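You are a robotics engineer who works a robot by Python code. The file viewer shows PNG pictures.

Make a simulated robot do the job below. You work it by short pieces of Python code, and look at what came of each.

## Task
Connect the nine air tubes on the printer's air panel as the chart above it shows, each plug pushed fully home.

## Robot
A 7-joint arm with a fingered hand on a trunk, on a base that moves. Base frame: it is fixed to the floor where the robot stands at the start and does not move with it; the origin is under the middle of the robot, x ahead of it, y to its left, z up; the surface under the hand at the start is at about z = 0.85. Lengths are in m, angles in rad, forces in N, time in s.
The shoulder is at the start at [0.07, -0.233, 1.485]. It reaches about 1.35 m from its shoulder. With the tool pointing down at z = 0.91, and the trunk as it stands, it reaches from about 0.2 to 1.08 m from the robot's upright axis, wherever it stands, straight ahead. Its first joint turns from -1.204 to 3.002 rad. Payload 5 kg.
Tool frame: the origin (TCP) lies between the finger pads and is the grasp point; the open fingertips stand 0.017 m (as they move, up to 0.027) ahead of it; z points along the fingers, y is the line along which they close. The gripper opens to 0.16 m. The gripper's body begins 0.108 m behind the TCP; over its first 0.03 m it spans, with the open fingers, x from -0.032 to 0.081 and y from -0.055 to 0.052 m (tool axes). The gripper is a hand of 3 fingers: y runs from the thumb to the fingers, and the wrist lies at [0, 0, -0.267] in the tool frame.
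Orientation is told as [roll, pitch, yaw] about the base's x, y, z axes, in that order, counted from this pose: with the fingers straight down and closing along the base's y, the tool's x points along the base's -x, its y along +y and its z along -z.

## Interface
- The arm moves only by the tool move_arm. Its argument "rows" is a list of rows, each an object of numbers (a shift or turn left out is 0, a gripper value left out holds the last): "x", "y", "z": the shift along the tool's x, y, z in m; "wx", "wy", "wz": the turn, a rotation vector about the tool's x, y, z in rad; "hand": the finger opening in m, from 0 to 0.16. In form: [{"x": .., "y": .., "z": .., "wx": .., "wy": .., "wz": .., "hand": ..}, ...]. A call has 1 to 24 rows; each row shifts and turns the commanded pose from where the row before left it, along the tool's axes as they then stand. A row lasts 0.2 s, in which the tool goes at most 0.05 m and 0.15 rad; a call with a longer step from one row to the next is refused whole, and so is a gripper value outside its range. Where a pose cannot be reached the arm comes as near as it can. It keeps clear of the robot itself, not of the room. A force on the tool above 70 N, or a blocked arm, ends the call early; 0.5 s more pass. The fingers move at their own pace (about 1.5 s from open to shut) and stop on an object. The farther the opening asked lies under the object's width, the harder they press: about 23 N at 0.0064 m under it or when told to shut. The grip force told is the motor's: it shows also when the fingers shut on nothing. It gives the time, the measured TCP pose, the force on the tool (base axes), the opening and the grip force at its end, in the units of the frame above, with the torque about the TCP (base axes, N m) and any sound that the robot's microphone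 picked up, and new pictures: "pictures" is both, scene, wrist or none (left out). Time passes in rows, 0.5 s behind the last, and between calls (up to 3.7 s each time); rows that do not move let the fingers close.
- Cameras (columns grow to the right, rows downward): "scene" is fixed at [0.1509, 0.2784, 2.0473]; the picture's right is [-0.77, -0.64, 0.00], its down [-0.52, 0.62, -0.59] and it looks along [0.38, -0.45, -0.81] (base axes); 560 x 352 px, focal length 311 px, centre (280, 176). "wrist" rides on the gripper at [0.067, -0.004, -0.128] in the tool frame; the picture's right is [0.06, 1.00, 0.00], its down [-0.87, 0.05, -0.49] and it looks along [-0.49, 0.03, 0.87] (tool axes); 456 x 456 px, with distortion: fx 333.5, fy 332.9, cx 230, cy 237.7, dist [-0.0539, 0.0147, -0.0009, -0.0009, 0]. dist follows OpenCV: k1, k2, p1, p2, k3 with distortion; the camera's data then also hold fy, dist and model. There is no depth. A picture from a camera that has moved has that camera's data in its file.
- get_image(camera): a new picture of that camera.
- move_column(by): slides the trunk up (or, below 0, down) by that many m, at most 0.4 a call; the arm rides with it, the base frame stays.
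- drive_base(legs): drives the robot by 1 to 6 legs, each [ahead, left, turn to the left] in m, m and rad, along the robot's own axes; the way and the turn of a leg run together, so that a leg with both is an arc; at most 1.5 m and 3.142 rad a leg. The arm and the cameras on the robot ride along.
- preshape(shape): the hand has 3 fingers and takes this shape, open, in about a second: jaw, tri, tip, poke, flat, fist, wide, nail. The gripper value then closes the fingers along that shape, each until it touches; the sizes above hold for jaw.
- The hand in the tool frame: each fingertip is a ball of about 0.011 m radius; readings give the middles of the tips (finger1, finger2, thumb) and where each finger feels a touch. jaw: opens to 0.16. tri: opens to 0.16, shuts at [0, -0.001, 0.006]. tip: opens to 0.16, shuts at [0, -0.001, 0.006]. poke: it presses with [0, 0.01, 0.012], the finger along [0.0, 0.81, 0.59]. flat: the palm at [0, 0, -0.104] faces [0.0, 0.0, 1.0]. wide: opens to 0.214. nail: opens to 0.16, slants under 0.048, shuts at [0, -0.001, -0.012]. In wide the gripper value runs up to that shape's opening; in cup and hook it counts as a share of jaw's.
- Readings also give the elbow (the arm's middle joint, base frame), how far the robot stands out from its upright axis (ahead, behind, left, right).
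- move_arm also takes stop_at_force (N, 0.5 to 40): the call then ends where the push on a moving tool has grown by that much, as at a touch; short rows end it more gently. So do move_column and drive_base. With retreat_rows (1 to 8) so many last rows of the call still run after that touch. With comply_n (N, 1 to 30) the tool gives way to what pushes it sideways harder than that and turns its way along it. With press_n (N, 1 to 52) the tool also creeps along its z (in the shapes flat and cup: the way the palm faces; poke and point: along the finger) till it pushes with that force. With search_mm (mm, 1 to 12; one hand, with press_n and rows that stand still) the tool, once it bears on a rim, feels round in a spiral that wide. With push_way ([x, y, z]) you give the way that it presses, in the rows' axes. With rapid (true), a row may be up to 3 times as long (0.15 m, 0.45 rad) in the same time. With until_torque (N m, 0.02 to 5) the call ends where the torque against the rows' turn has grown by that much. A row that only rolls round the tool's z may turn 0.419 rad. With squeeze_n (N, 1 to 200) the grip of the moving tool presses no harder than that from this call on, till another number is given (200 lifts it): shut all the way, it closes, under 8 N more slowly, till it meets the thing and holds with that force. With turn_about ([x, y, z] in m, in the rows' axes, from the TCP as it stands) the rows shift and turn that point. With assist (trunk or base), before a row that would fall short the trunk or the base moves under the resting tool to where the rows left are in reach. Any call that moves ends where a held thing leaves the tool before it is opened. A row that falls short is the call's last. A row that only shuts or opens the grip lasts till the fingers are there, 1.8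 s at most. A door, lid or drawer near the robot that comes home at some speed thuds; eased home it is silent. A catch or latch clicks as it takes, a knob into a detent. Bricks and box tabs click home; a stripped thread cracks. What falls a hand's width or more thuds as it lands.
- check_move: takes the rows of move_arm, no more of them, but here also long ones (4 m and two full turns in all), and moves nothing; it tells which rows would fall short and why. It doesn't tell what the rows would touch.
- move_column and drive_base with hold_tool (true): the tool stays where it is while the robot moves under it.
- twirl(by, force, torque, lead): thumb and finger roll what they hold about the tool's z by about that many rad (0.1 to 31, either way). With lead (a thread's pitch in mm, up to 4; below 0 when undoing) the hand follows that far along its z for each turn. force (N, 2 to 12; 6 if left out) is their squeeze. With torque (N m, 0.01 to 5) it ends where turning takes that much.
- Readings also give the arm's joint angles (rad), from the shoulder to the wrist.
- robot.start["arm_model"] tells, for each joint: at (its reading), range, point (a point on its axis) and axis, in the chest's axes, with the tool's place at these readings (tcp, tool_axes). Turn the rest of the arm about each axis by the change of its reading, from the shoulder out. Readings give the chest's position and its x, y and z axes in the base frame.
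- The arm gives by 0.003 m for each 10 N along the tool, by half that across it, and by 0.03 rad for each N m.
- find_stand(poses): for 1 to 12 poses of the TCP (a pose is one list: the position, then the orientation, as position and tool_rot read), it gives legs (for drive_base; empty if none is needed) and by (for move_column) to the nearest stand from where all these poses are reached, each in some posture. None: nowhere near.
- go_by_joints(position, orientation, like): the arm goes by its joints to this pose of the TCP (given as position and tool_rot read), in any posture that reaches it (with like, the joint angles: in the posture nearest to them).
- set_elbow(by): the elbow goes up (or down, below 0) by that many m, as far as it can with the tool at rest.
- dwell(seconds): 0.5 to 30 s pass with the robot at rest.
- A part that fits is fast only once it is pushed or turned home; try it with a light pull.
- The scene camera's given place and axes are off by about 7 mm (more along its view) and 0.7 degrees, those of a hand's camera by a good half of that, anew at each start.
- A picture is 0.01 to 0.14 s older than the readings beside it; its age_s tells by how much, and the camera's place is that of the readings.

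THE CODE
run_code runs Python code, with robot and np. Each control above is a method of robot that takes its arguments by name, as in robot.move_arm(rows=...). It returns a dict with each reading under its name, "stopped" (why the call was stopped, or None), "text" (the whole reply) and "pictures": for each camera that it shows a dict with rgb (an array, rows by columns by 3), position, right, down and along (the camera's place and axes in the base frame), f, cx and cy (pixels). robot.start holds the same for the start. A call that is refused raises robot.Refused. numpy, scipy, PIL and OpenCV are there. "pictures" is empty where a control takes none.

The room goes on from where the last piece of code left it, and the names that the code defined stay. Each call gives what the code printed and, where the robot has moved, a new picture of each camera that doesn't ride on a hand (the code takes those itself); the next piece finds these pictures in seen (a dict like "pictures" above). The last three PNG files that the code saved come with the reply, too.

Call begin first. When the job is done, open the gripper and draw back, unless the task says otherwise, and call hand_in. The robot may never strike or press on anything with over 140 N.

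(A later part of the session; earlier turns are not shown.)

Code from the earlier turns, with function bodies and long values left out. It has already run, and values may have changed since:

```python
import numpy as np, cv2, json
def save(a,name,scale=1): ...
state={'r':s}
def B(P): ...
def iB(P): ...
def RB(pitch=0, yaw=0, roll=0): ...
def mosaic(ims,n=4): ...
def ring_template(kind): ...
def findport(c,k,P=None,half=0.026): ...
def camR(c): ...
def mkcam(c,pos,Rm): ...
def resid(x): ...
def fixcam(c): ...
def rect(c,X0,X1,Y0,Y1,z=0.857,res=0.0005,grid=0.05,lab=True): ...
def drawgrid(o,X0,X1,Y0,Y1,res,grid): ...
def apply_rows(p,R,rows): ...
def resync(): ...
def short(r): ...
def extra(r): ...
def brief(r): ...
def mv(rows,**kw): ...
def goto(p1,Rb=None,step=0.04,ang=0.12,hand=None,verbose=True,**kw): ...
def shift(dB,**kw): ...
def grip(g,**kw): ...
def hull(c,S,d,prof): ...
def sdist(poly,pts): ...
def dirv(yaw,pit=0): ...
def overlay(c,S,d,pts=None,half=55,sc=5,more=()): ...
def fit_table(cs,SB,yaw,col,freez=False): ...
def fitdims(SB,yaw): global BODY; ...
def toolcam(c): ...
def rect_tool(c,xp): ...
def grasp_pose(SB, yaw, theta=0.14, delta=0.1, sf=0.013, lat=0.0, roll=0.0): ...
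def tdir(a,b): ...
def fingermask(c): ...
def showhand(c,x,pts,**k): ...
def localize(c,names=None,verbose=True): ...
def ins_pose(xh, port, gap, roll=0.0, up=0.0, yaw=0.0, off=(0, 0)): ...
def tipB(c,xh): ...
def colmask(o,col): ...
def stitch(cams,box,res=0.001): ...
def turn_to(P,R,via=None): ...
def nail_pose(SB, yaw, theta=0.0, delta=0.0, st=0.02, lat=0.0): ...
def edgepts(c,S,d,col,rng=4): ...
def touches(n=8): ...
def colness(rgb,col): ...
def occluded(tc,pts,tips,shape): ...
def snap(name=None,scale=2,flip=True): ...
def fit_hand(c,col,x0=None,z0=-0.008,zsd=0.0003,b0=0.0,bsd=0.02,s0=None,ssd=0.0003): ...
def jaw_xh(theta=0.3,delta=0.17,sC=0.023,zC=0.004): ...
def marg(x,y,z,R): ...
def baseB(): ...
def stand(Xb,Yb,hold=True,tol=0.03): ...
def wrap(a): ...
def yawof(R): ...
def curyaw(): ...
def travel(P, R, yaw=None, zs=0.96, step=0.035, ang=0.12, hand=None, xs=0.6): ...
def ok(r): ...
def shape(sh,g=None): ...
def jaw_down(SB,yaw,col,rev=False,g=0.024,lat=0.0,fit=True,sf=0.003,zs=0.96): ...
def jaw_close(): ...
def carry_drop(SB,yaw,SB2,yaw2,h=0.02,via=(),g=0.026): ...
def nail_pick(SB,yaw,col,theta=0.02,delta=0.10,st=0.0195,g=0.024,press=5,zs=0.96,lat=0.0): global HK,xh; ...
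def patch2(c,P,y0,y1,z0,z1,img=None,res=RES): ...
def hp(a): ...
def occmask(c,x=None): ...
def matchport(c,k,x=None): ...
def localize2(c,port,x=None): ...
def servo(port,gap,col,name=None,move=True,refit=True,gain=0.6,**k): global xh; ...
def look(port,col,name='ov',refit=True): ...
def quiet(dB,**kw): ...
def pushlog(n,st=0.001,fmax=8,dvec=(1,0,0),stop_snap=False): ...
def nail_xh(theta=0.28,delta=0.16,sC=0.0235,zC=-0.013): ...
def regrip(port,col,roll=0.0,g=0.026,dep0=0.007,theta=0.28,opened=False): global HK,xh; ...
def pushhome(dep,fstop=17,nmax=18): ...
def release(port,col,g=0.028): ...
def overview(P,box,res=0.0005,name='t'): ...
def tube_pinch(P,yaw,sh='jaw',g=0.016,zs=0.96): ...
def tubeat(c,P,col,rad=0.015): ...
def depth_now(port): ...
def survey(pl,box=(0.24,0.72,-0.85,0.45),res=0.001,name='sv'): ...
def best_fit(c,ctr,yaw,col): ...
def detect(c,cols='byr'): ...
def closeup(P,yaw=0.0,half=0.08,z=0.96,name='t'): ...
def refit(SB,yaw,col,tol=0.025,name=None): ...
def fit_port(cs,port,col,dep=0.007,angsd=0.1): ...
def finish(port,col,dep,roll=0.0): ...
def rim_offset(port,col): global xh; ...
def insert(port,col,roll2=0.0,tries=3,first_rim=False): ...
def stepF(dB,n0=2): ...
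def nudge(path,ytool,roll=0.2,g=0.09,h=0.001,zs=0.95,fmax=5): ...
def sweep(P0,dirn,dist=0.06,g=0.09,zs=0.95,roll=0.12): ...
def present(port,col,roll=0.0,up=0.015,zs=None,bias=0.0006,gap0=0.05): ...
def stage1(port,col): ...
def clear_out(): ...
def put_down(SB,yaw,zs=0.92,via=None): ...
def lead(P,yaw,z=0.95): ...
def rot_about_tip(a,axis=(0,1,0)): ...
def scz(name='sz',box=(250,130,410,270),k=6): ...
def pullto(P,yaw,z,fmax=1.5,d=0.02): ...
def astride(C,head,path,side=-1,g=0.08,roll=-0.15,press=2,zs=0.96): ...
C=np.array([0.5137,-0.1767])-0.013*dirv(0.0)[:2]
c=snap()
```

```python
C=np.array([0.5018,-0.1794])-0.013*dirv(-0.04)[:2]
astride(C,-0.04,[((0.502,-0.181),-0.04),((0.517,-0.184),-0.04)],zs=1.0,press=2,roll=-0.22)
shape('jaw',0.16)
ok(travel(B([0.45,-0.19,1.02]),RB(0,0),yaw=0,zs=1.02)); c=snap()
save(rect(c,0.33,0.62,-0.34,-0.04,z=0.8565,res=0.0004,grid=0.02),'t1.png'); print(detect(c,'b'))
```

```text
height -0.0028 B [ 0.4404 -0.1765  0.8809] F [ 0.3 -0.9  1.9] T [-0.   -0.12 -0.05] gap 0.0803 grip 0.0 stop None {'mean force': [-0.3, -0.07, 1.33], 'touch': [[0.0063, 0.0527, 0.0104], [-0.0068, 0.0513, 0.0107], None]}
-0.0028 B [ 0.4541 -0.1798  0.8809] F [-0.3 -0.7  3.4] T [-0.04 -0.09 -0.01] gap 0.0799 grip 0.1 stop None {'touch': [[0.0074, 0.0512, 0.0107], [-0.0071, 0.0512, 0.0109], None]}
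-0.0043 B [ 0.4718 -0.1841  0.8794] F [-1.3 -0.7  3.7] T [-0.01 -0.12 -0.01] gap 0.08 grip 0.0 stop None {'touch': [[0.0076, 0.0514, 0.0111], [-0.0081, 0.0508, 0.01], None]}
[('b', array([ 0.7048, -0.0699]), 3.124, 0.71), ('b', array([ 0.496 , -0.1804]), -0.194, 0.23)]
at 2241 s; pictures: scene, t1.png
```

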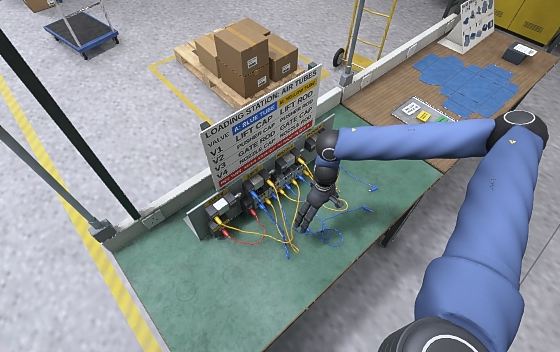

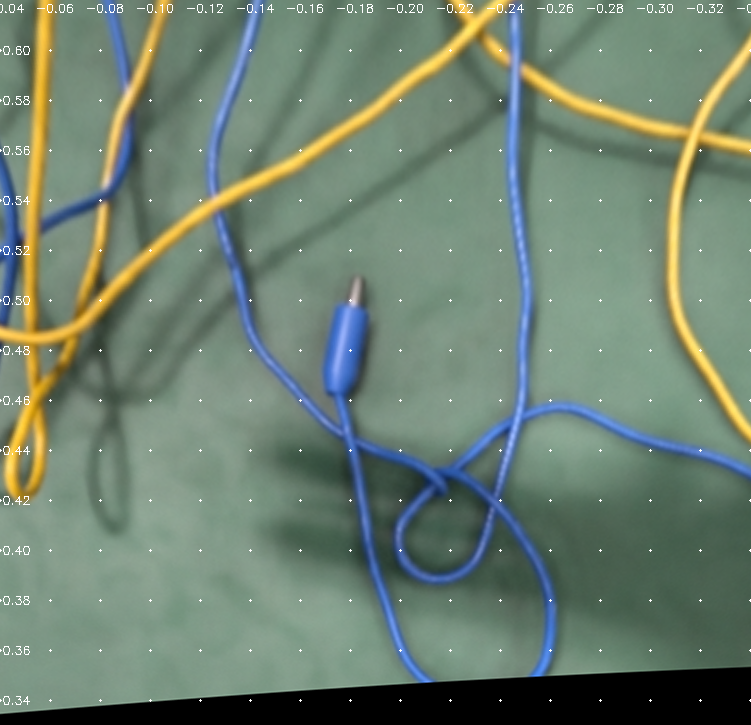

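```python
def rev_pick(SB,yaw,col,sgn=1,g=0.024,zs=1.0):
    shape('nail',g)
    def gp(SB,yaw): return nail_pose(np.array(SB[:2])-0.034*dirv(yaw)[:2],yaw+sgn*np.pi,0.0,-0.10,0.015,0.0)
    p,R=gp(SB,yaw); ok(travel(p+[0,0,0.07],R,yaw=yaw+sgn*np.pi-0.1,zs=zs))
    SB,yaw,c=refit(SB,yaw,col); p,R=gp(SB,yaw); ok(goto(p+[0,0,0.022],R,verbose=False))
    SB,yaw,c=refit(SB,yaw,col,name='g1'); p,R=gp(SB,yaw)
    ok(goto(p+[0,0,0.012],R,step=0.02,verbose=False))
    r=goto(p+[0,0,0.002],R,step=0.004,stop_at_force=4,verbose=False)
    r=mv([{}]*8,press_n=5); print('down',brief(r))
    if iB(r['position'])[2]>0.8512: snap('g2'); raise RuntimeError('stopped high')
    r=mv([{'hand':0.0}]+[{}]*5,squeeze_n=5,press_n=5); print('shut',brief(r))
    r=shift([0,0,0.016],step=0.008,verbose=False); print('lift',brief(r)); snap('g2',1.5)
stand(-0.08,0.33)
rev_pick((0.496,-0.1804),-0.194,'b')
```

```text
base [-0.081  0.326] tool [ 0.449 -0.188  1.019] None [] [1.592, 1.374, -1.969, 2.1, -1.241, -0.19, 0.714]
plug [ 0.4933 -0.1814  0.8565 -0.1999] err 0.56 n 85
plug [ 0.4915 -0.1807  0.8565 -0.1965] err 0.68 n 85
down B [ 0.4693 -0.178   0.8504] F [-1.8  0.9  6. ] T [ 0.15 -0.02  0.05] gap 0.024 grip 0.0 stop None {'mean force': [-0.75, 0.26, 4.48]}
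shut B [ 0.4695 -0.1783  0.85  ] F [1.1 1.8 3.4] T [ 0.04  0.02 -0.05] gap 0.0051 grip 5.1 stop None {'mean force': [0.49, 0.37, 4.06], 'touch': [[0.0135, 0.0031, -0.0095], [-0.0088, 0.0025, -0.0084], [0.0015, -0.0088, -0.0093]]}
lift B [ 0.4702 -0.1794  0.8636] F [-0.7 -0.3 -0.2] T [-0.02 -0.02  0.  ] gap 0.0038 grip 3.3 stop None {'touch': [[0.0135, 0.0034, -0.0081], [-0.0093, 0.003, -0.0079], [0.0016, -0.0077, -0.0079]]}
at 2261 s; pictures: scene, g2.png
```

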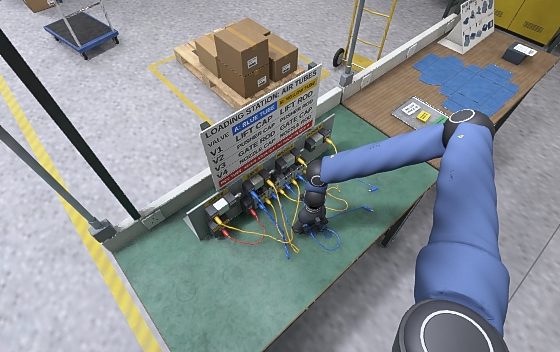

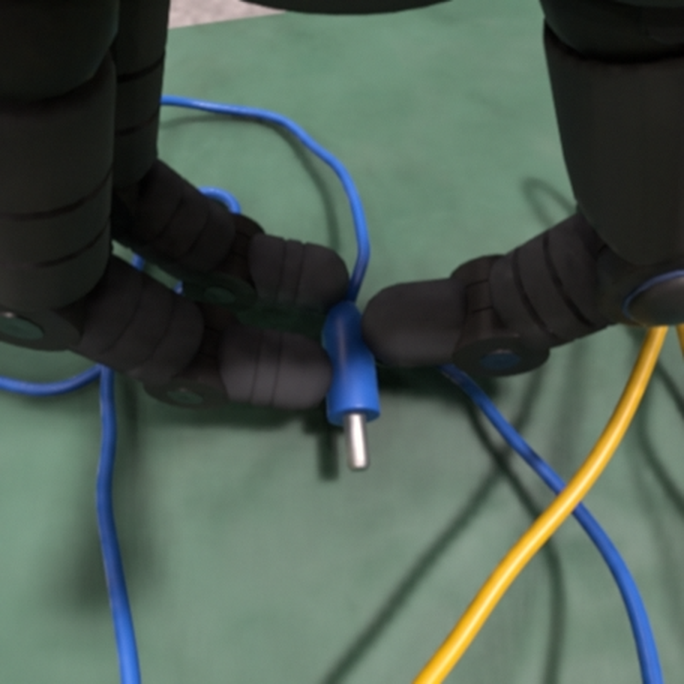

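```python
lead((0.465,-0.178),2.9,z=0.885)
lead((0.41,-0.155),3.2,z=0.885)
lead((0.345,-0.11),3.75,z=0.875)
lead((0.350,-0.085),3.78,z=0.865)
r=goto(B([0.351,-0.083,0.8505]),step=0.003,stop_at_force=3,verbose=False); print(brief(r)); grip(0.028); shift([0,0,0.10],step=0.02,verbose=False)
shape('jaw',0.16)
ok(travel(B([0.40,-0.15,1.04]),RB(0,0),yaw=0,zs=1.04)); c=snap()
ok(travel(B([0.40,-0.35,1.04]),RB(0,0),yaw=0,zs=1.04)); c2=snap()
save(stitch([c,c2],(0.26,0.62,-0.60,0.02),0.0006),'t1.png'); print(detect(c,'b'),detect(c2,'b'))
```

```text
lead [ 0.464 -0.18   0.886] [-0.5  0.1  0.7] 0.0038 3.9 True
lead [ 0.412 -0.154  0.886] [ 0.4  0.4 -0.6] 0.0038 3.5 True
lead [ 0.346 -0.111  0.876] [0.7 0.1 0.2] 0.0037 3.1 True
lead [ 0.351 -0.085  0.864] [ 0.1 -0.5 -0.2] 0.003 3.4 True
B [ 0.3499 -0.084   0.8514] F [-0.1  0.1 -0.3] T [0.02 0.01 0.  ] gap 0.0029 grip 4.3 stop stopped in row 5: the force on the tool changed by as much as was asked; the commanded pose now lies on the row's line, as far along as the tool got {'touch': [[0.011, 0.0033, -0.0061], [-0.0075, 0.0036, -0.0077], [0.0029, -0.0079, -0.006]], 'stopped in row 5': "the force on the tool changed by as much as was asked; the commanded pose now lies on the row's line, as far along as the tool got"}
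B [ 0.3499 -0.084   0.8514] F [-0.1  0.1 -0.3] T [0.02 0.01 0.  ] gap 0.0029 grip 4.3 stop stopped in row 5: the force on the tool changed by as much as was asked; the commanded pose now lies on the row's line, as far along as the tool got {'touch': [[0.011, 0.0033, -0.0061], [-0.0075, 0.0036, -0.0077], [0.0029, -0.0079, -0.006]], 'stopped in row 5': "the force on the tool changed by as much as was asked; the commanded pose now lies on the row's line, as far along as the tool got"}
[('b', array([ 0.3673, -0.0688]), 0.657, 0.15)] [('b', array([ 0.74  , -0.3067]), 0.008, 0.58), ('b', array([ 0.4231, -0.5311]), 1.22, 0.46), ('b', array([ 0.3599, -0.446 ]), -2.807, 0.36)]
at 2283 s; pictures: scene, t1.png
```

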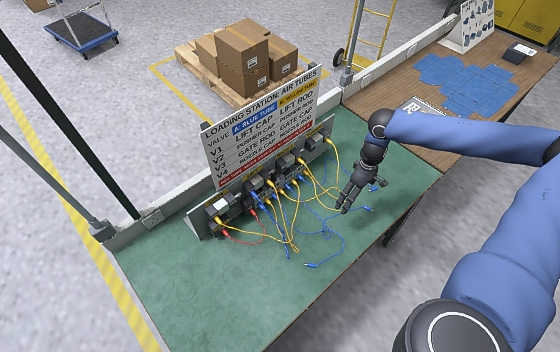

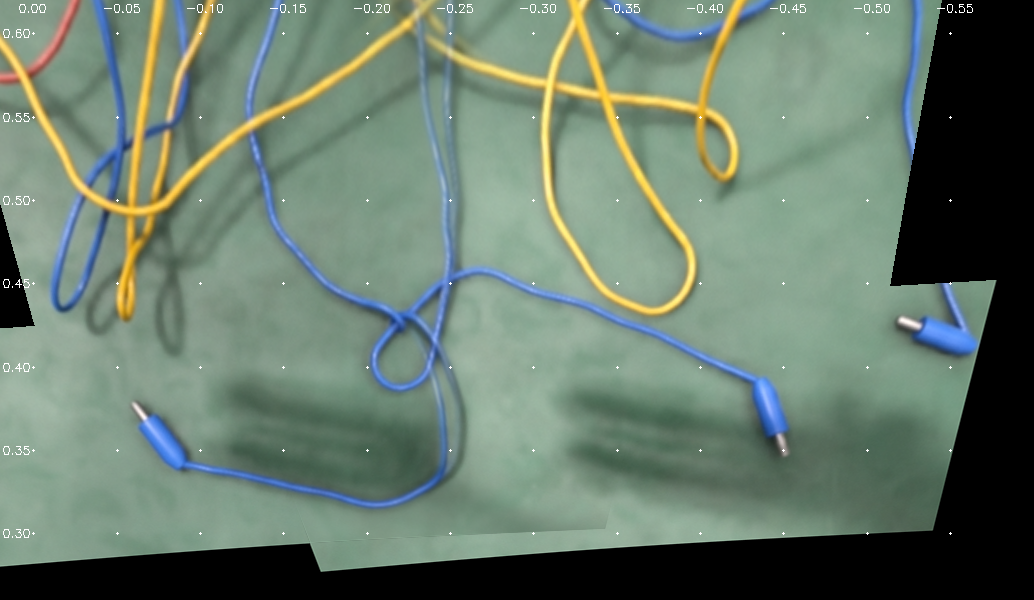

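```python
stand(-0.08,0.38)
nail_pick((0.3673,-0.0688),0.657,'b',st=0.020,zs=1.0)
```

```text
base [-0.078  0.377] tool [ 0.399 -0.348  1.04 ] None [] [1.408, 1.644, -1.705, 1.88, -1.288, -0.087, 0.234]
plug [ 0.3658 -0.0684  0.8565  0.6592] err 0.33 n 89
plug [ 0.3661 -0.0685  0.8565  0.656 ] err 0.19 n 114
down B [ 0.3487 -0.0814  0.8485] F [-0.3 -0.2  5.2] T [-0.05  0.04 -0.03] gap 0.0242 grip 0.0 stop None {'mean force': [-0.51, -0.02, 3.56], 'touch': [[0.02, 0.0168, -0.0027], None, [0.0007, -0.0223, -0.001]]}
shut B [ 0.3488 -0.0812  0.848 ] F [-0.4  0.   3.2] T [0.02 0.03 0.  ] gap 0.0085 grip 5.2 stop None {'mean force': [-0.25, 0.3, 4.15], 'touch': [[0.0142, 0.0091, -0.0058], [-0.0138, 0.0068, -0.0078], [-0.0014, -0.0082, -0.0092]]}
on bench [-0.0201 -0.002  -0.0084 -0.1079  0.028 ]
lift B [ 0.3477 -0.0794  0.8623] F [-0.1 -0.2  0.8] T [ 0.01  0.02 -0.01] gap 0.0081 grip 5.3 stop None {'touch': [[0.013, 0.005, -0.0092], [-0.0135, 0.0043, -0.0099], [-0.0007, -0.0083, -0.0105]]}
lifted [-0.0202 -0.0023 -0.0077 -0.1116  0.025 ]
at 2299 s; pictures: scene, ov.png
```

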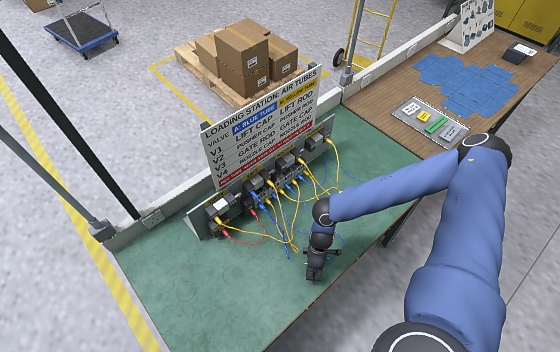

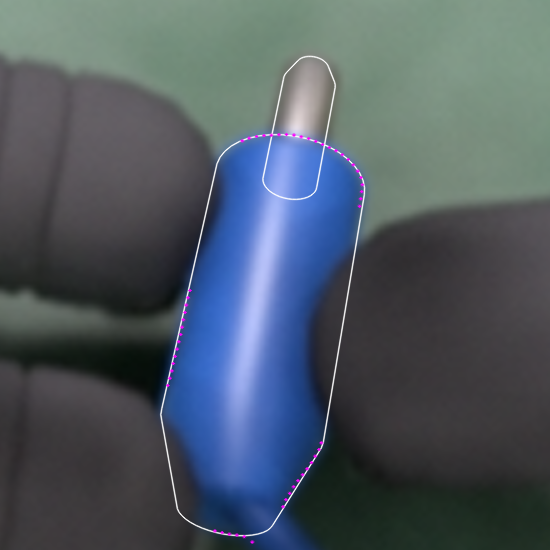

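```python
lead((0.30,-0.08),1.8,z=0.90)
lead((0.255,-0.16),2.7,z=0.91)
stand(-0.10,0.26)
lead((0.245,-0.27),3.3,z=0.91)
stand(-0.10,0.10)
print(state['r']['joint angles'])
lead((0.28,-0.36),3.7,z=0.90)
print(state['r']['joint angles']); scz()
```

```text
lead [ 0.299 -0.08   0.9  ] [-0.2 -0.4 -0.1] 0.008 4.8 True
lead [ 0.255 -0.158  0.909] [-0.7  0.4 -0.3] 0.008 5.1 True
base [-0.101  0.263] tool [ 0.257 -0.159  0.91 ] None [] [1.161, 1.375, -1.925, 2.332, -1.026, -0.562, -1.868]
lead [ 0.244 -0.269  0.909] [-0.8 -0.2  0. ] 0.008 5.0 True
base [-0.101  0.097] tool [ 0.245 -0.273  0.908] None [] [1.171, 1.271, -1.96, 2.391, -1.073, -0.632, -2.293]
[1.171, 1.271, -1.96, 2.391, -1.073, -0.632, -2.293]
lead [ 0.279 -0.359  0.9  ] [ 0.3 -0.5 -0.8] 0.0074 5.1 True
[1.176, 1.412, -1.915, 2.265, -1.005, -0.503, -2.965]
at 2315 s; pictures: scene, sz.png
```

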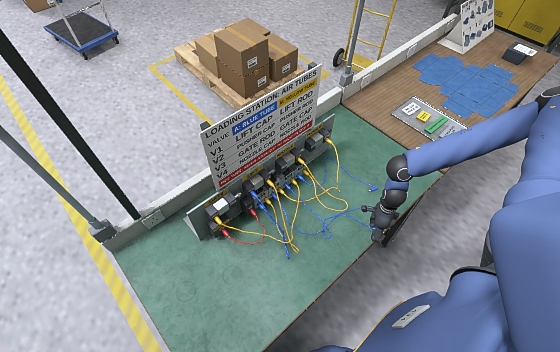

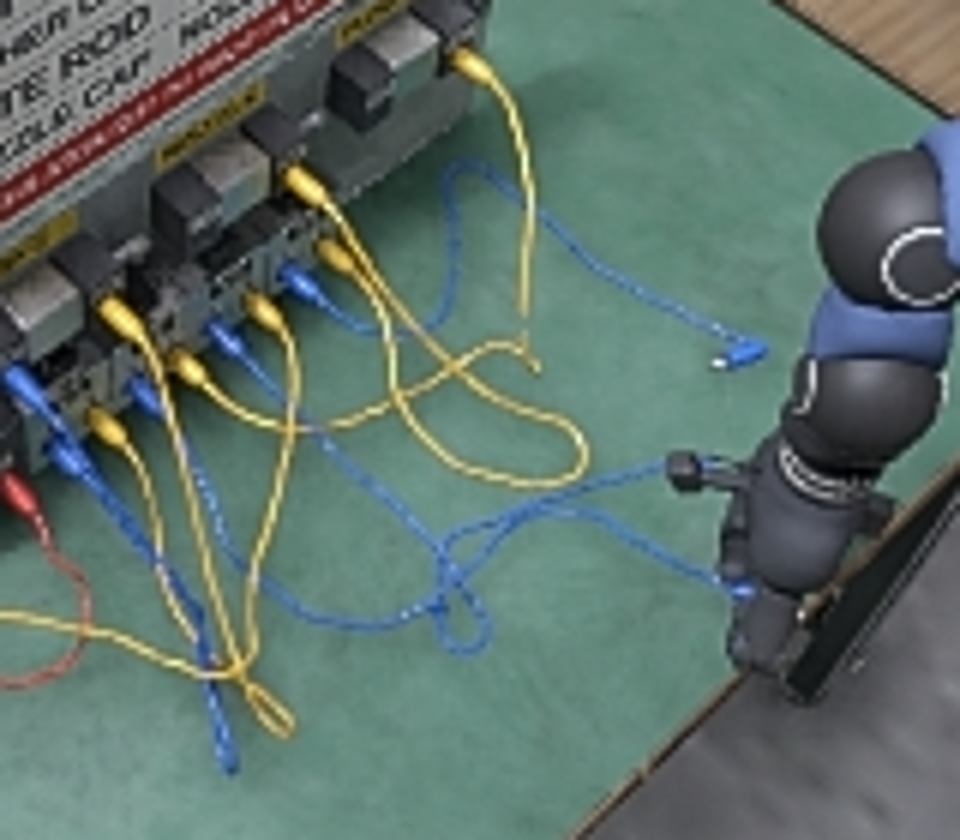

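```python
lead((0.315,-0.357),3.68,z=0.865)
r=goto(B([0.313,-0.358,0.8505]),step=0.003,stop_at_force=3,verbose=False); grip(0.028); shift([0,0,0.10],step=0.02,verbose=False)
shape('jaw',0.16)
ok(travel(B([0.38,-0.33,1.02]),RB(0,0),yaw=0,zs=1.02))
stand(-0.08,0.40)
c=snap(); save(rect(c,0.26,0.56,-0.50,-0.14,z=0.8565,res=0.0005,grid=0.02),'t1.png'); print(detect(c,'b'))
```

```text
lead [ 0.316 -0.355  0.864] [ 0.1 -0.4  0.8] 0.0074 5.3 True
base [-0.08  0.4 ] tool [ 0.378 -0.334  1.019] None [] [1.251, 1.677, -1.604, 1.895, -1.225, -0.086, 0.225]
[('b', array([ 0.7479, -0.3095]), 0.059, 0.5), ('b', array([ 0.4225, -0.5298]), 1.233, 0.31), ('b', array([ 0.3853, -0.4222]), 2.698, 0.46), ('b', array([ 0.3019, -0.3523]), 0.167, 0.43)]
at 2337 s; pictures: scene, t1.png
```

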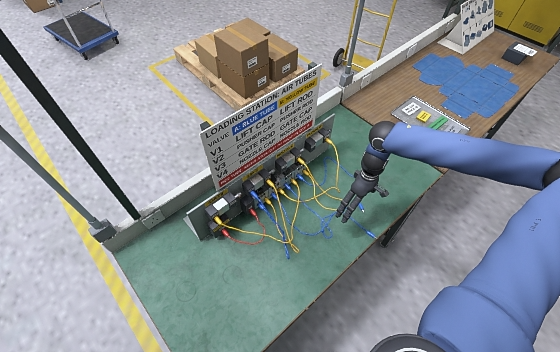

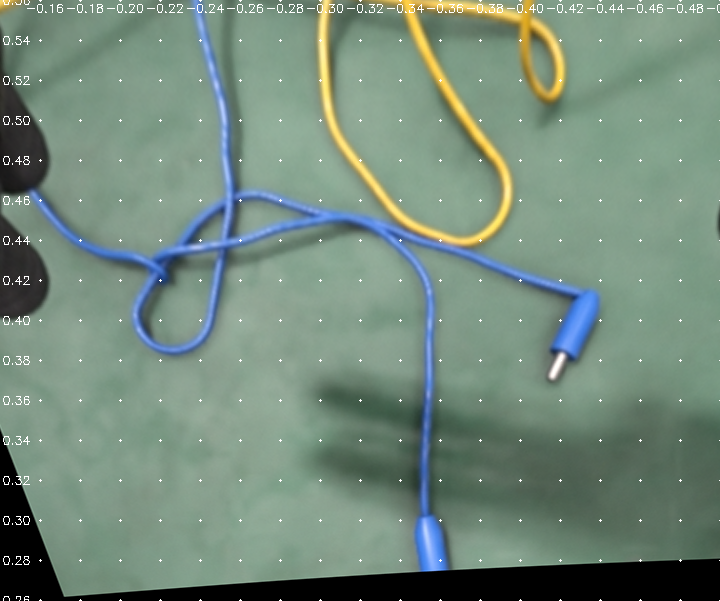

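```python
stand(-0.08,0.48)
c=closeup((0.30,-0.355),yaw=0,half=0.07,z=0.96); print(detect(c,'b'), state['r']['joint angles'])
```

```text
base [-0.078  0.479] tool [ 0.378 -0.334  1.018] None [] [1.22, 1.689, -1.578, 1.731, -1.213, -0.023, 0.059]
[('b', array([ 0.44  , -0.2371]), -0.962, 0.66), ('b', array([ 0.3835, -0.4207]), 2.697, 0.28), ('b', array([ 0.2706, -0.3576]), -2.972, 0.24)] [1.114, 1.759, -1.689, 1.744, -0.997, -0.017, -0.003]
at 2341 s; pictures: scene, t.png
```

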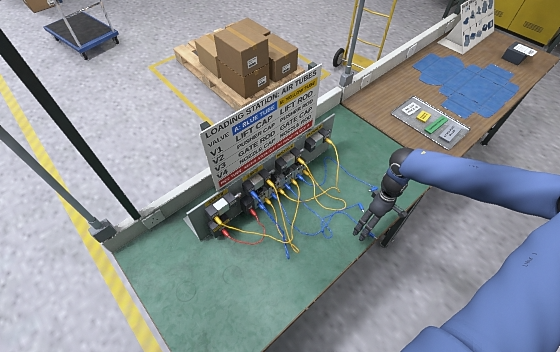

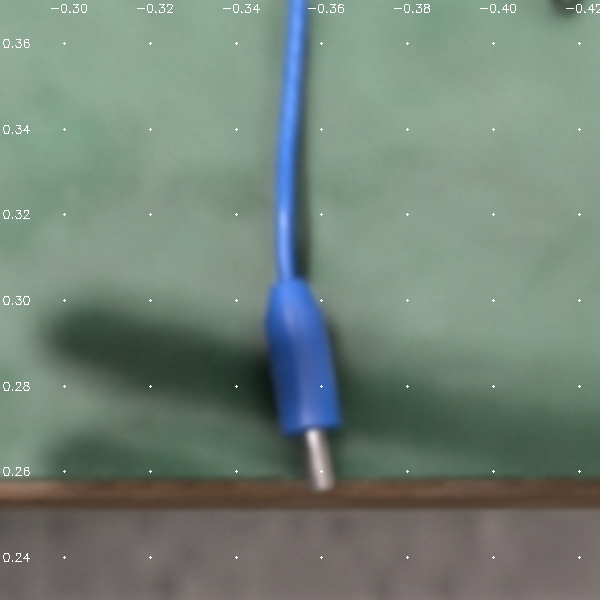

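```python
nail_pick((0.2706,-0.3576),-2.972,'b',st=0.020,zs=0.96)
print(state['r']['joint angles'])
```

```text
plug [ 0.2683 -0.3585  0.8565 -2.9755] err 0.29 n 90
plug [ 0.2699 -0.3584  0.8565 -2.9793] err 0.36 n 111
down B [ 0.2921 -0.3573  0.8485] F [ 0.6 -0.5  6.7] T [-0.03 -0.06  0.02] gap 0.0232 grip 0.1 stop None {'mean force': [0.43, -0.22, 3.47], 'touch': [[0.02, 0.0178, -0.0021], [-0.0098, 0.0159, -0.001], [0.0012, -0.0232, -0.0011]]}
shut B [ 0.2909 -0.3574  0.8485] F [-0.8 -0.   3.4] T [ 0.   -0.01  0.  ] gap 0.0085 grip 5.3 stop None {'mean force': [0.22, -0.51, 4.68], 'touch': [[0.0127, 0.0094, -0.0057], [-0.0139, 0.0067, -0.0081], [-0.001, -0.0086, -0.0107]]}
on bench [-0.0216 -0.0028 -0.0084 -0.1558  0.0259]
lift B [ 0.2907 -0.356   0.8635] F [-0.  -0.5 -0.5] T [ 0.02 -0.02  0.02] gap 0.0082 grip 5.2 stop None {'touch': [[0.0108, 0.0046, -0.0118], [-0.0142, 0.0049, -0.0097], [-0.0011, -0.0073, -0.0115]]}
lifted [-0.0217 -0.0029 -0.0078 -0.1632  0.0267]
[1.127, 1.655, -1.887, 1.644, -0.829, -0.024, 2.875]
at 2360 s; pictures: scene, ov.png
```

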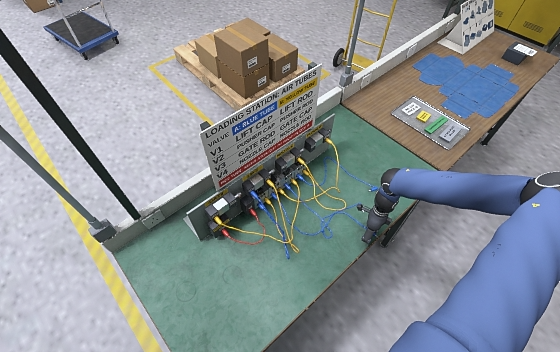

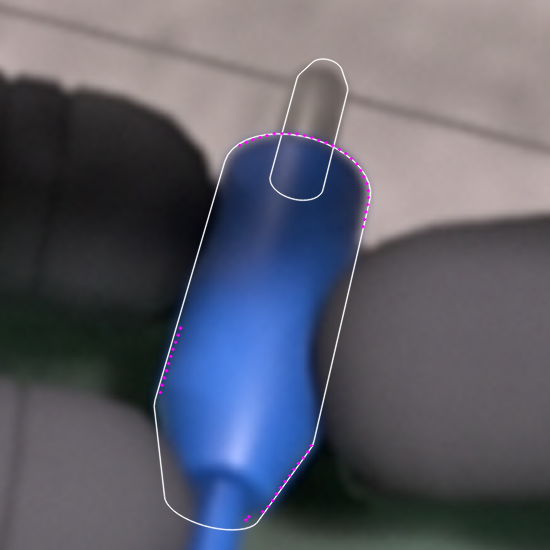

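```python
lead((0.295,-0.38),-2.6,z=0.90)
lead((0.33,-0.46),-1.9,z=0.91)
stand(-0.08,0.33)
lead((0.39,-0.485),-1.3,z=0.915)
lead((0.445,-0.46),-0.2,z=0.92)
lead((0.475,-0.40),1.0,z=0.92)
scz('sz')
lead((0.485,-0.32),1.55,z=0.915)
lead((0.49,-0.22),1.7,z=0.90)
scz('sz2'); c=snap('a',2.0)
```

```text
lead [ 0.295 -0.38   0.898] [ 0.2  0.1 -0.2] 0.0082 5.1 True
lead [ 0.332 -0.459  0.908] [0.4 0.6 0.3] 0.0077 5.4 True
base [-0.079  0.332] tool [ 0.332 -0.459  0.91 ] None [] [1.033, 1.665, -1.663, 1.756, -0.944, -0.073, 1.988]
lead [ 0.388 -0.484  0.916] [-0.1 -0.4  0.5] 0.0077 4.8 True
lead [ 0.446 -0.459  0.922] [ 0.2 -0.8 -0.4] 0.0077 5.0 True
lead [ 0.474 -0.4    0.92 ] [-0.5  0.1 -0.3] 0.0077 4.6 True
lead [ 0.486 -0.319  0.914] [-0.  -1.2 -0.2] 0.0077 5.1 True
lead [ 0.491 -0.22   0.9  ] [-0.3  0.2 -0.5] 0.0077 4.8 True
at 2379 s; pictures: scene, sz.png, sz2.png, a.png
```

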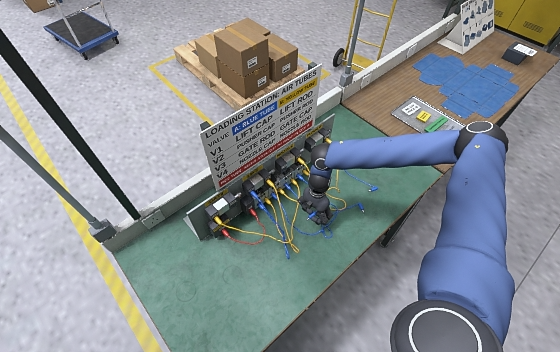

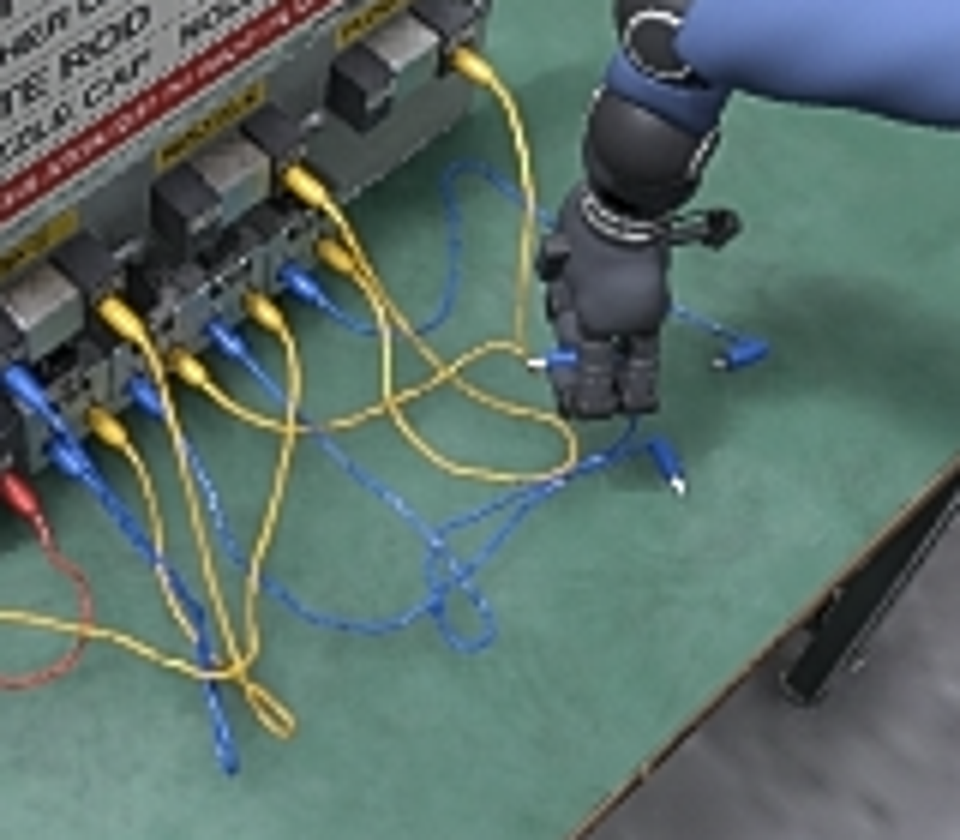

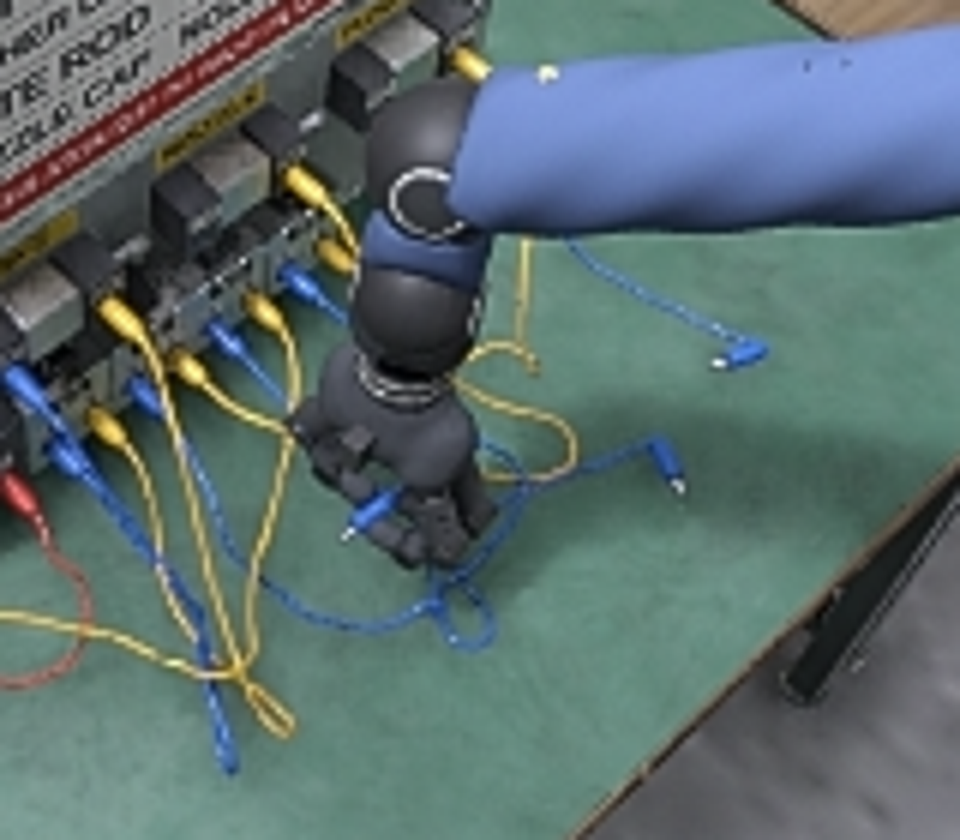

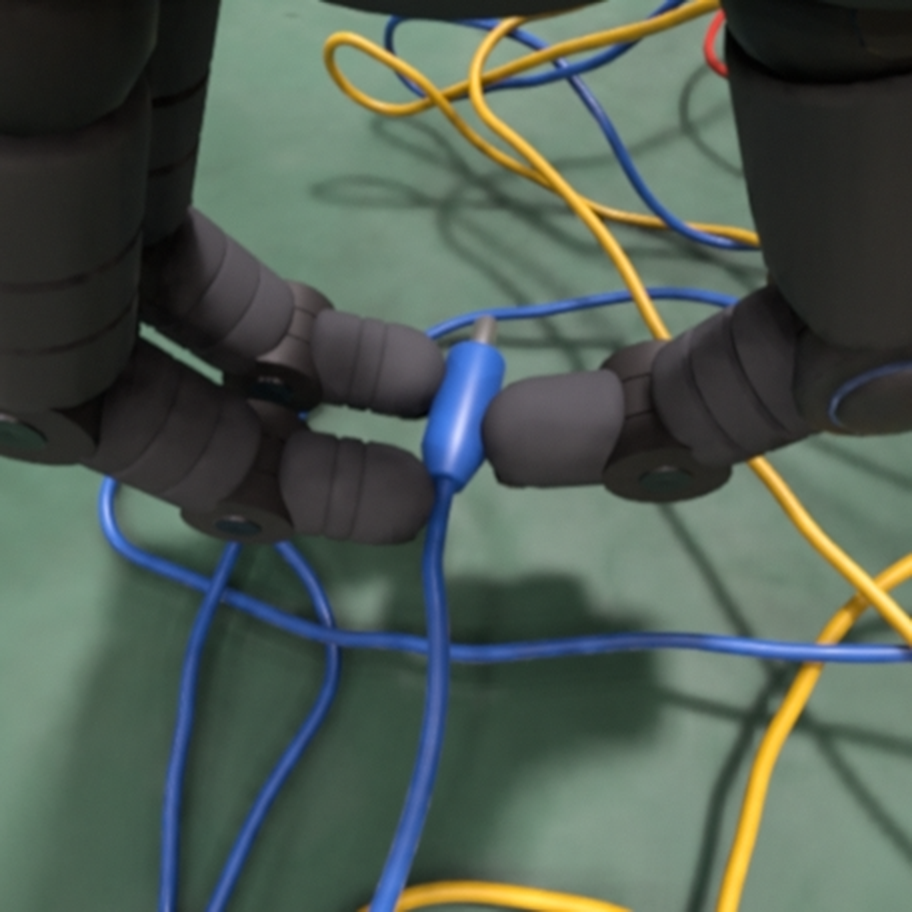

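```python
lead((0.495,-0.205),1.7,z=0.865)
r=goto(B([0.495,-0.205,0.8505]),step=0.003,stop_at_force=3,verbose=False); grip(0.03); c=snap('a',1.5); shift([0,0,0.16],step=0.02,verbose=False); c=snap('b',1.5)
shape('jaw',0.16)
ok(travel(B([0.45,-0.22,1.02]),RB(0,0),yaw=0,zs=1.02)); c=snap()
save(rect(c,0.33,0.62,-0.38,-0.06,z=0.8565,res=0.0004,grid=0.02),'t1.png'); print(detect(c,'b'))
```

```text
lead [ 0.495 -0.207  0.865] [-0.5 -0.3  0.2] 0.0077 4.3 True
[('b', array([ 0.5018, -0.1842]), 0.8, 0.21)]
at 2391 s; pictures: scene, a.png, b.png, t1.png
```

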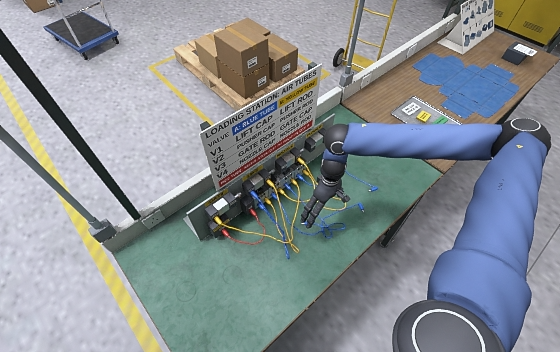

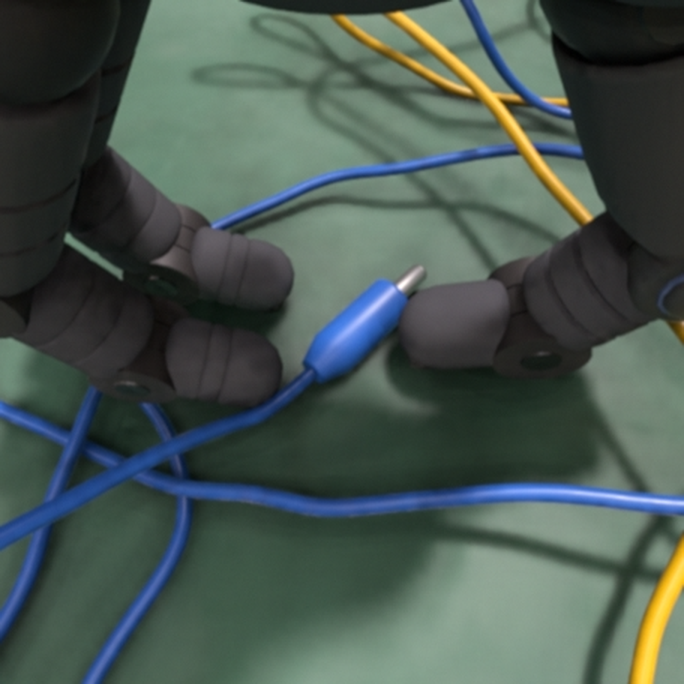

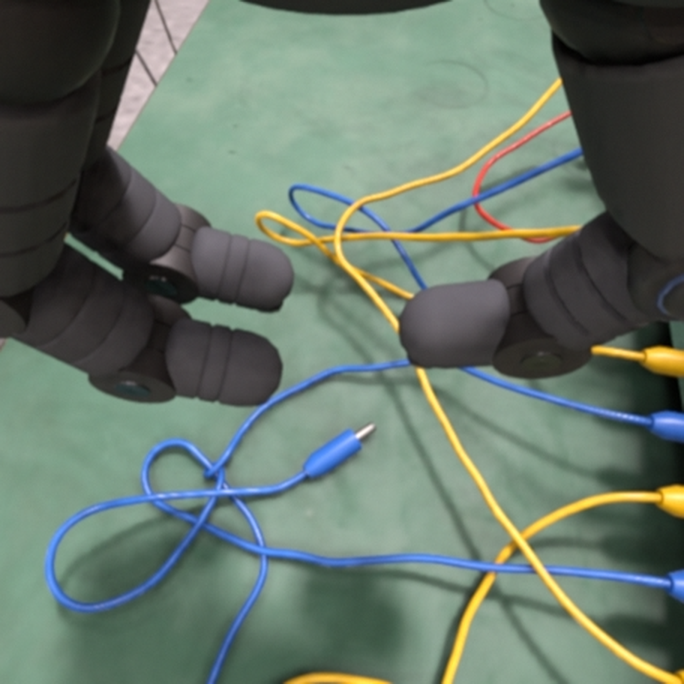

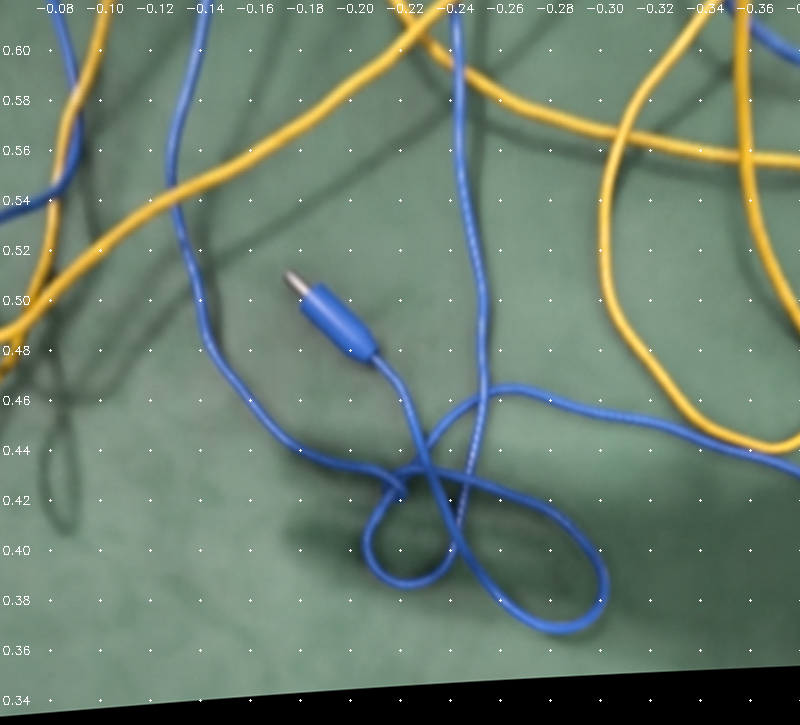

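```python
m,h=tubeat(c,np.array([0.461,-0.159]),'b',rad=0.012); print(m,h)
shape('jaw',0.02); R=RB(0,h); p=B([m[0],m[1],0.8685])+R@np.array([0,0.001,0])
ok(travel(p+[0,0,0.035],R,yaw=h,zs=1.0)); c1=snap('a',1.5)
print(tubeat(c1,np.array([0.461,-0.159]),'b',rad=0.012))
```

```text
[ 0.4610869  -0.15921411] 0.6669375192059279
(array([ 0.46155025, -0.15963065]), np.float64(0.6616281331571915))
at 2397 s; pictures: scene, a.png
```

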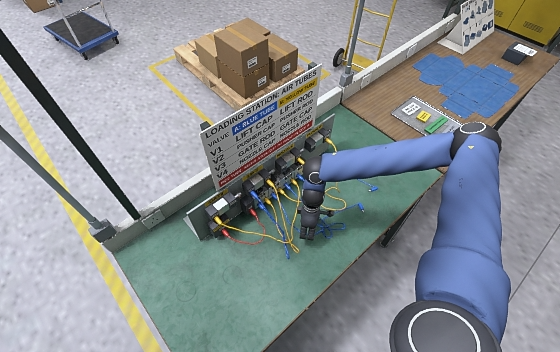

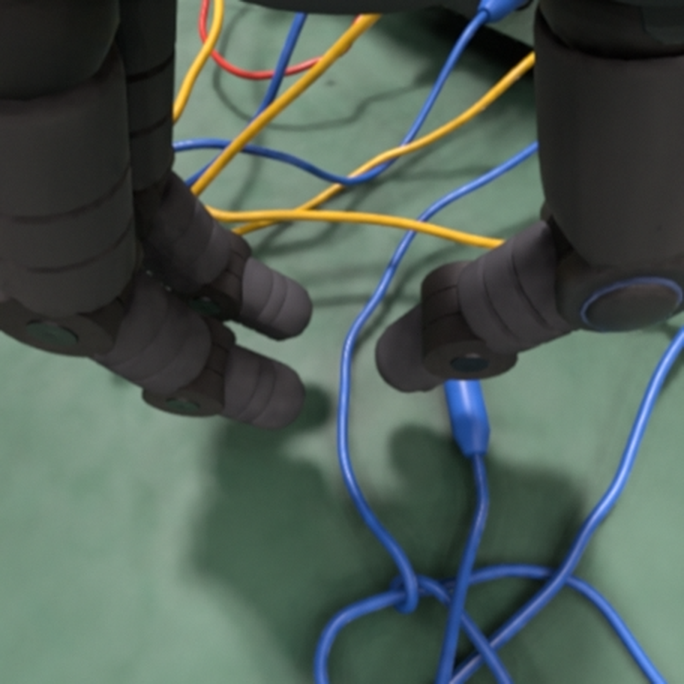

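```python
r=goto(p+[0,0,0.004],R,step=0.005,stop_at_force=4,verbose=False)
r=mv([{}]*8,press_n=2); print('down',brief(r))
r=mv([{'hand':0.0}]+[{}]*5,squeeze_n=3,press_n=2); print('shut',brief(r),r['fingertips'])
r=shift([0,0,0.02],step=0.005,verbose=False); c1=snap('a',1.5)
r=shift([-0.002,-0.012,0.025],step=0.005,verbose=False); print(brief(r),r['fingertips']); c1=snap('b',1.5)
```

```text
down B [ 0.4609 -0.1603  0.8692] F [-0.6  0.7  2.6] T [0.05 0.02 0.  ] gap 0.021 grip 0.1 stop None {'mean force': [-0.04, -0.17, 0.24], 'touch': [None, [-0.0144, 0.0185, 0.019], None]}
shut B [ 0.4606 -0.1612  0.8687] F [ 0.4 -0.7  3.7] T [-0.05 -0.01  0.03] gap 0.0 grip 2.5 stop None {'mean force': [-0.23, 0.3, 3.27], 'touch': [None, [-0.0153, 0.0032, 0.0177], [-0.0005, -0.0103, 0.019]]} [[0.0145, 0.0059, 0.0074], [-0.0143, 0.0046, 0.0079], [-0.0003, -0.0082, 0.0046]]
B [ 0.4574 -0.1718  0.9143] F [-0.3 -0.  -0.2] T [0.01 0.02 0.01] gap 0.0 grip 2.8 stop None {} [[0.0156, 0.0025, 0.0063], [-0.0143, 0.0046, 0.0079], [-0.0003, -0.0082, 0.0046]]
at 2406 s; pictures: scene, a.png, b.png
```

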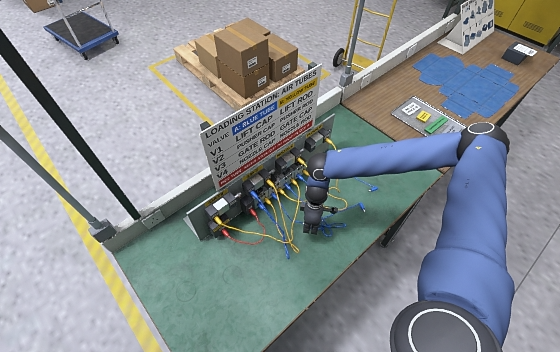

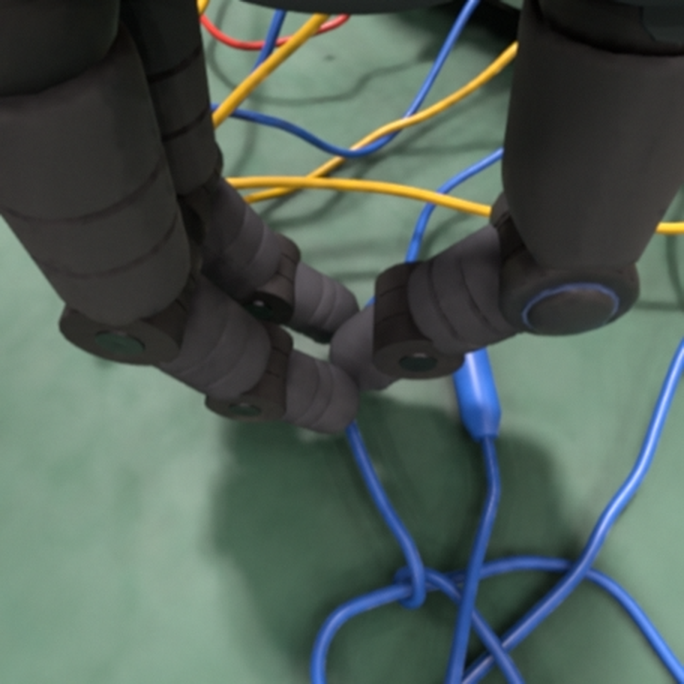

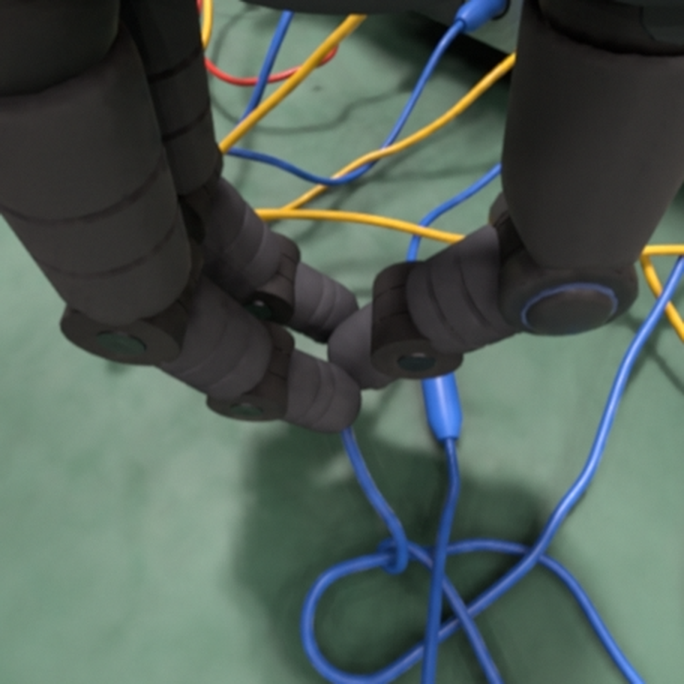

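```python
shift([0,0,0.03],verbose=False); shape('nail',0.016)
R=RB(0,0.55); ok(goto(B([0.476,-0.148,0.90]),R,verbose=False)); c1=snap('a',1.5)
m,h=tubeat(c1,np.array([0.476,-0.147]),'b',rad=0.012); print(m,h)
save(rect(c1,0.40,0.56,-0.26,-0.10,z=0.853,res=0.0003,grid=0.02),'t1.png')
```

```text
code63:5: RuntimeWarning: Mean of empty slice.
  Q=np.stack([P[0]+rad-rr*res,P[1]+rad-cc*res],1); Q=Q[np.linalg.norm(Q-P,axis=1)<rad]; m=Q.mean(0); u=np.linalg.svd(Q-m,full_matrices=False)[2][0]
numpy/_core/_methods.py:136: RuntimeWarning: invalid value encountered in divide
  ret = um.true_divide(
Traceback (most recent call last):
  File "code169", line 3, in <module>
    m,h=tubeat(c1,np.array([0.476,-0.147]),'b',rad=0.012); print(m,h)
        ~~~~~~^^^^^^^^^^^^^^^^^^^^^^^^^^^^^^^^^^^^^^^^^^^
  File "code63", line 5, in tubeat
    Q=np.stack([P[0]+rad-rr*res,P[1]+rad-cc*res],1); Q=Q[np.linalg.norm(Q-P,axis=1)<rad]; m=Q.mean(0); u=np.linalg.svd(Q-m,full_matrices=False)[2][0]
                                                                                                         ~~~~~~~~~~~~~~~~~~~~~~~~~~~~~~~~~~~~~~~~~^^^
IndexError: index 0 is out of bounds for axis 0 with size 0
at 2411 s; pictures: scene, a.png
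```

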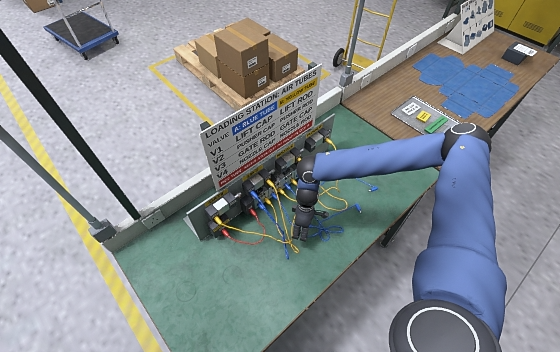

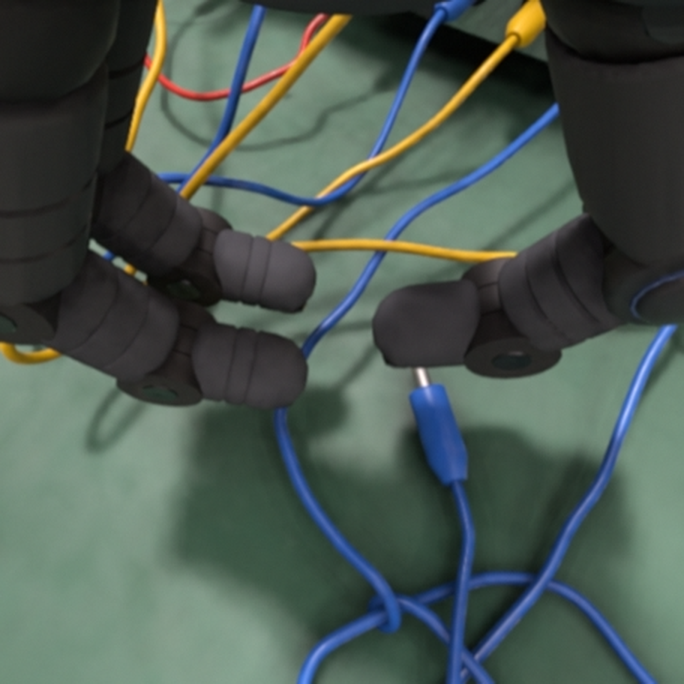

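```python
shift([0,0,0.10],verbose=False); shape('jaw',0.16)
ok(goto(B([0.47,-0.13,1.01]),RB(0,0.0),verbose=False)); ca=snap()
ok(goto(B([0.47,-0.20,1.01]),RB(0,0.0),verbose=False)); cb=snap()
A=rect(ca,0.38,0.60,-0.28,-0.06,z=0.852,res=0.0004,grid=0.02); Bb=rect(cb,0.38,0.60,-0.28,-0.06,z=0.852,res=0.0004,grid=0.02)
save(np.hstack([A,Bb]),'t1.png'); print(iB(ca['position']),iB(cb['position']))
```

```text
[ 0.40158817 -0.13092294  1.1424035 ] [ 0.4007787  -0.20171427  1.14385583]
at 2416 s; pictures: scene, t1.png
```

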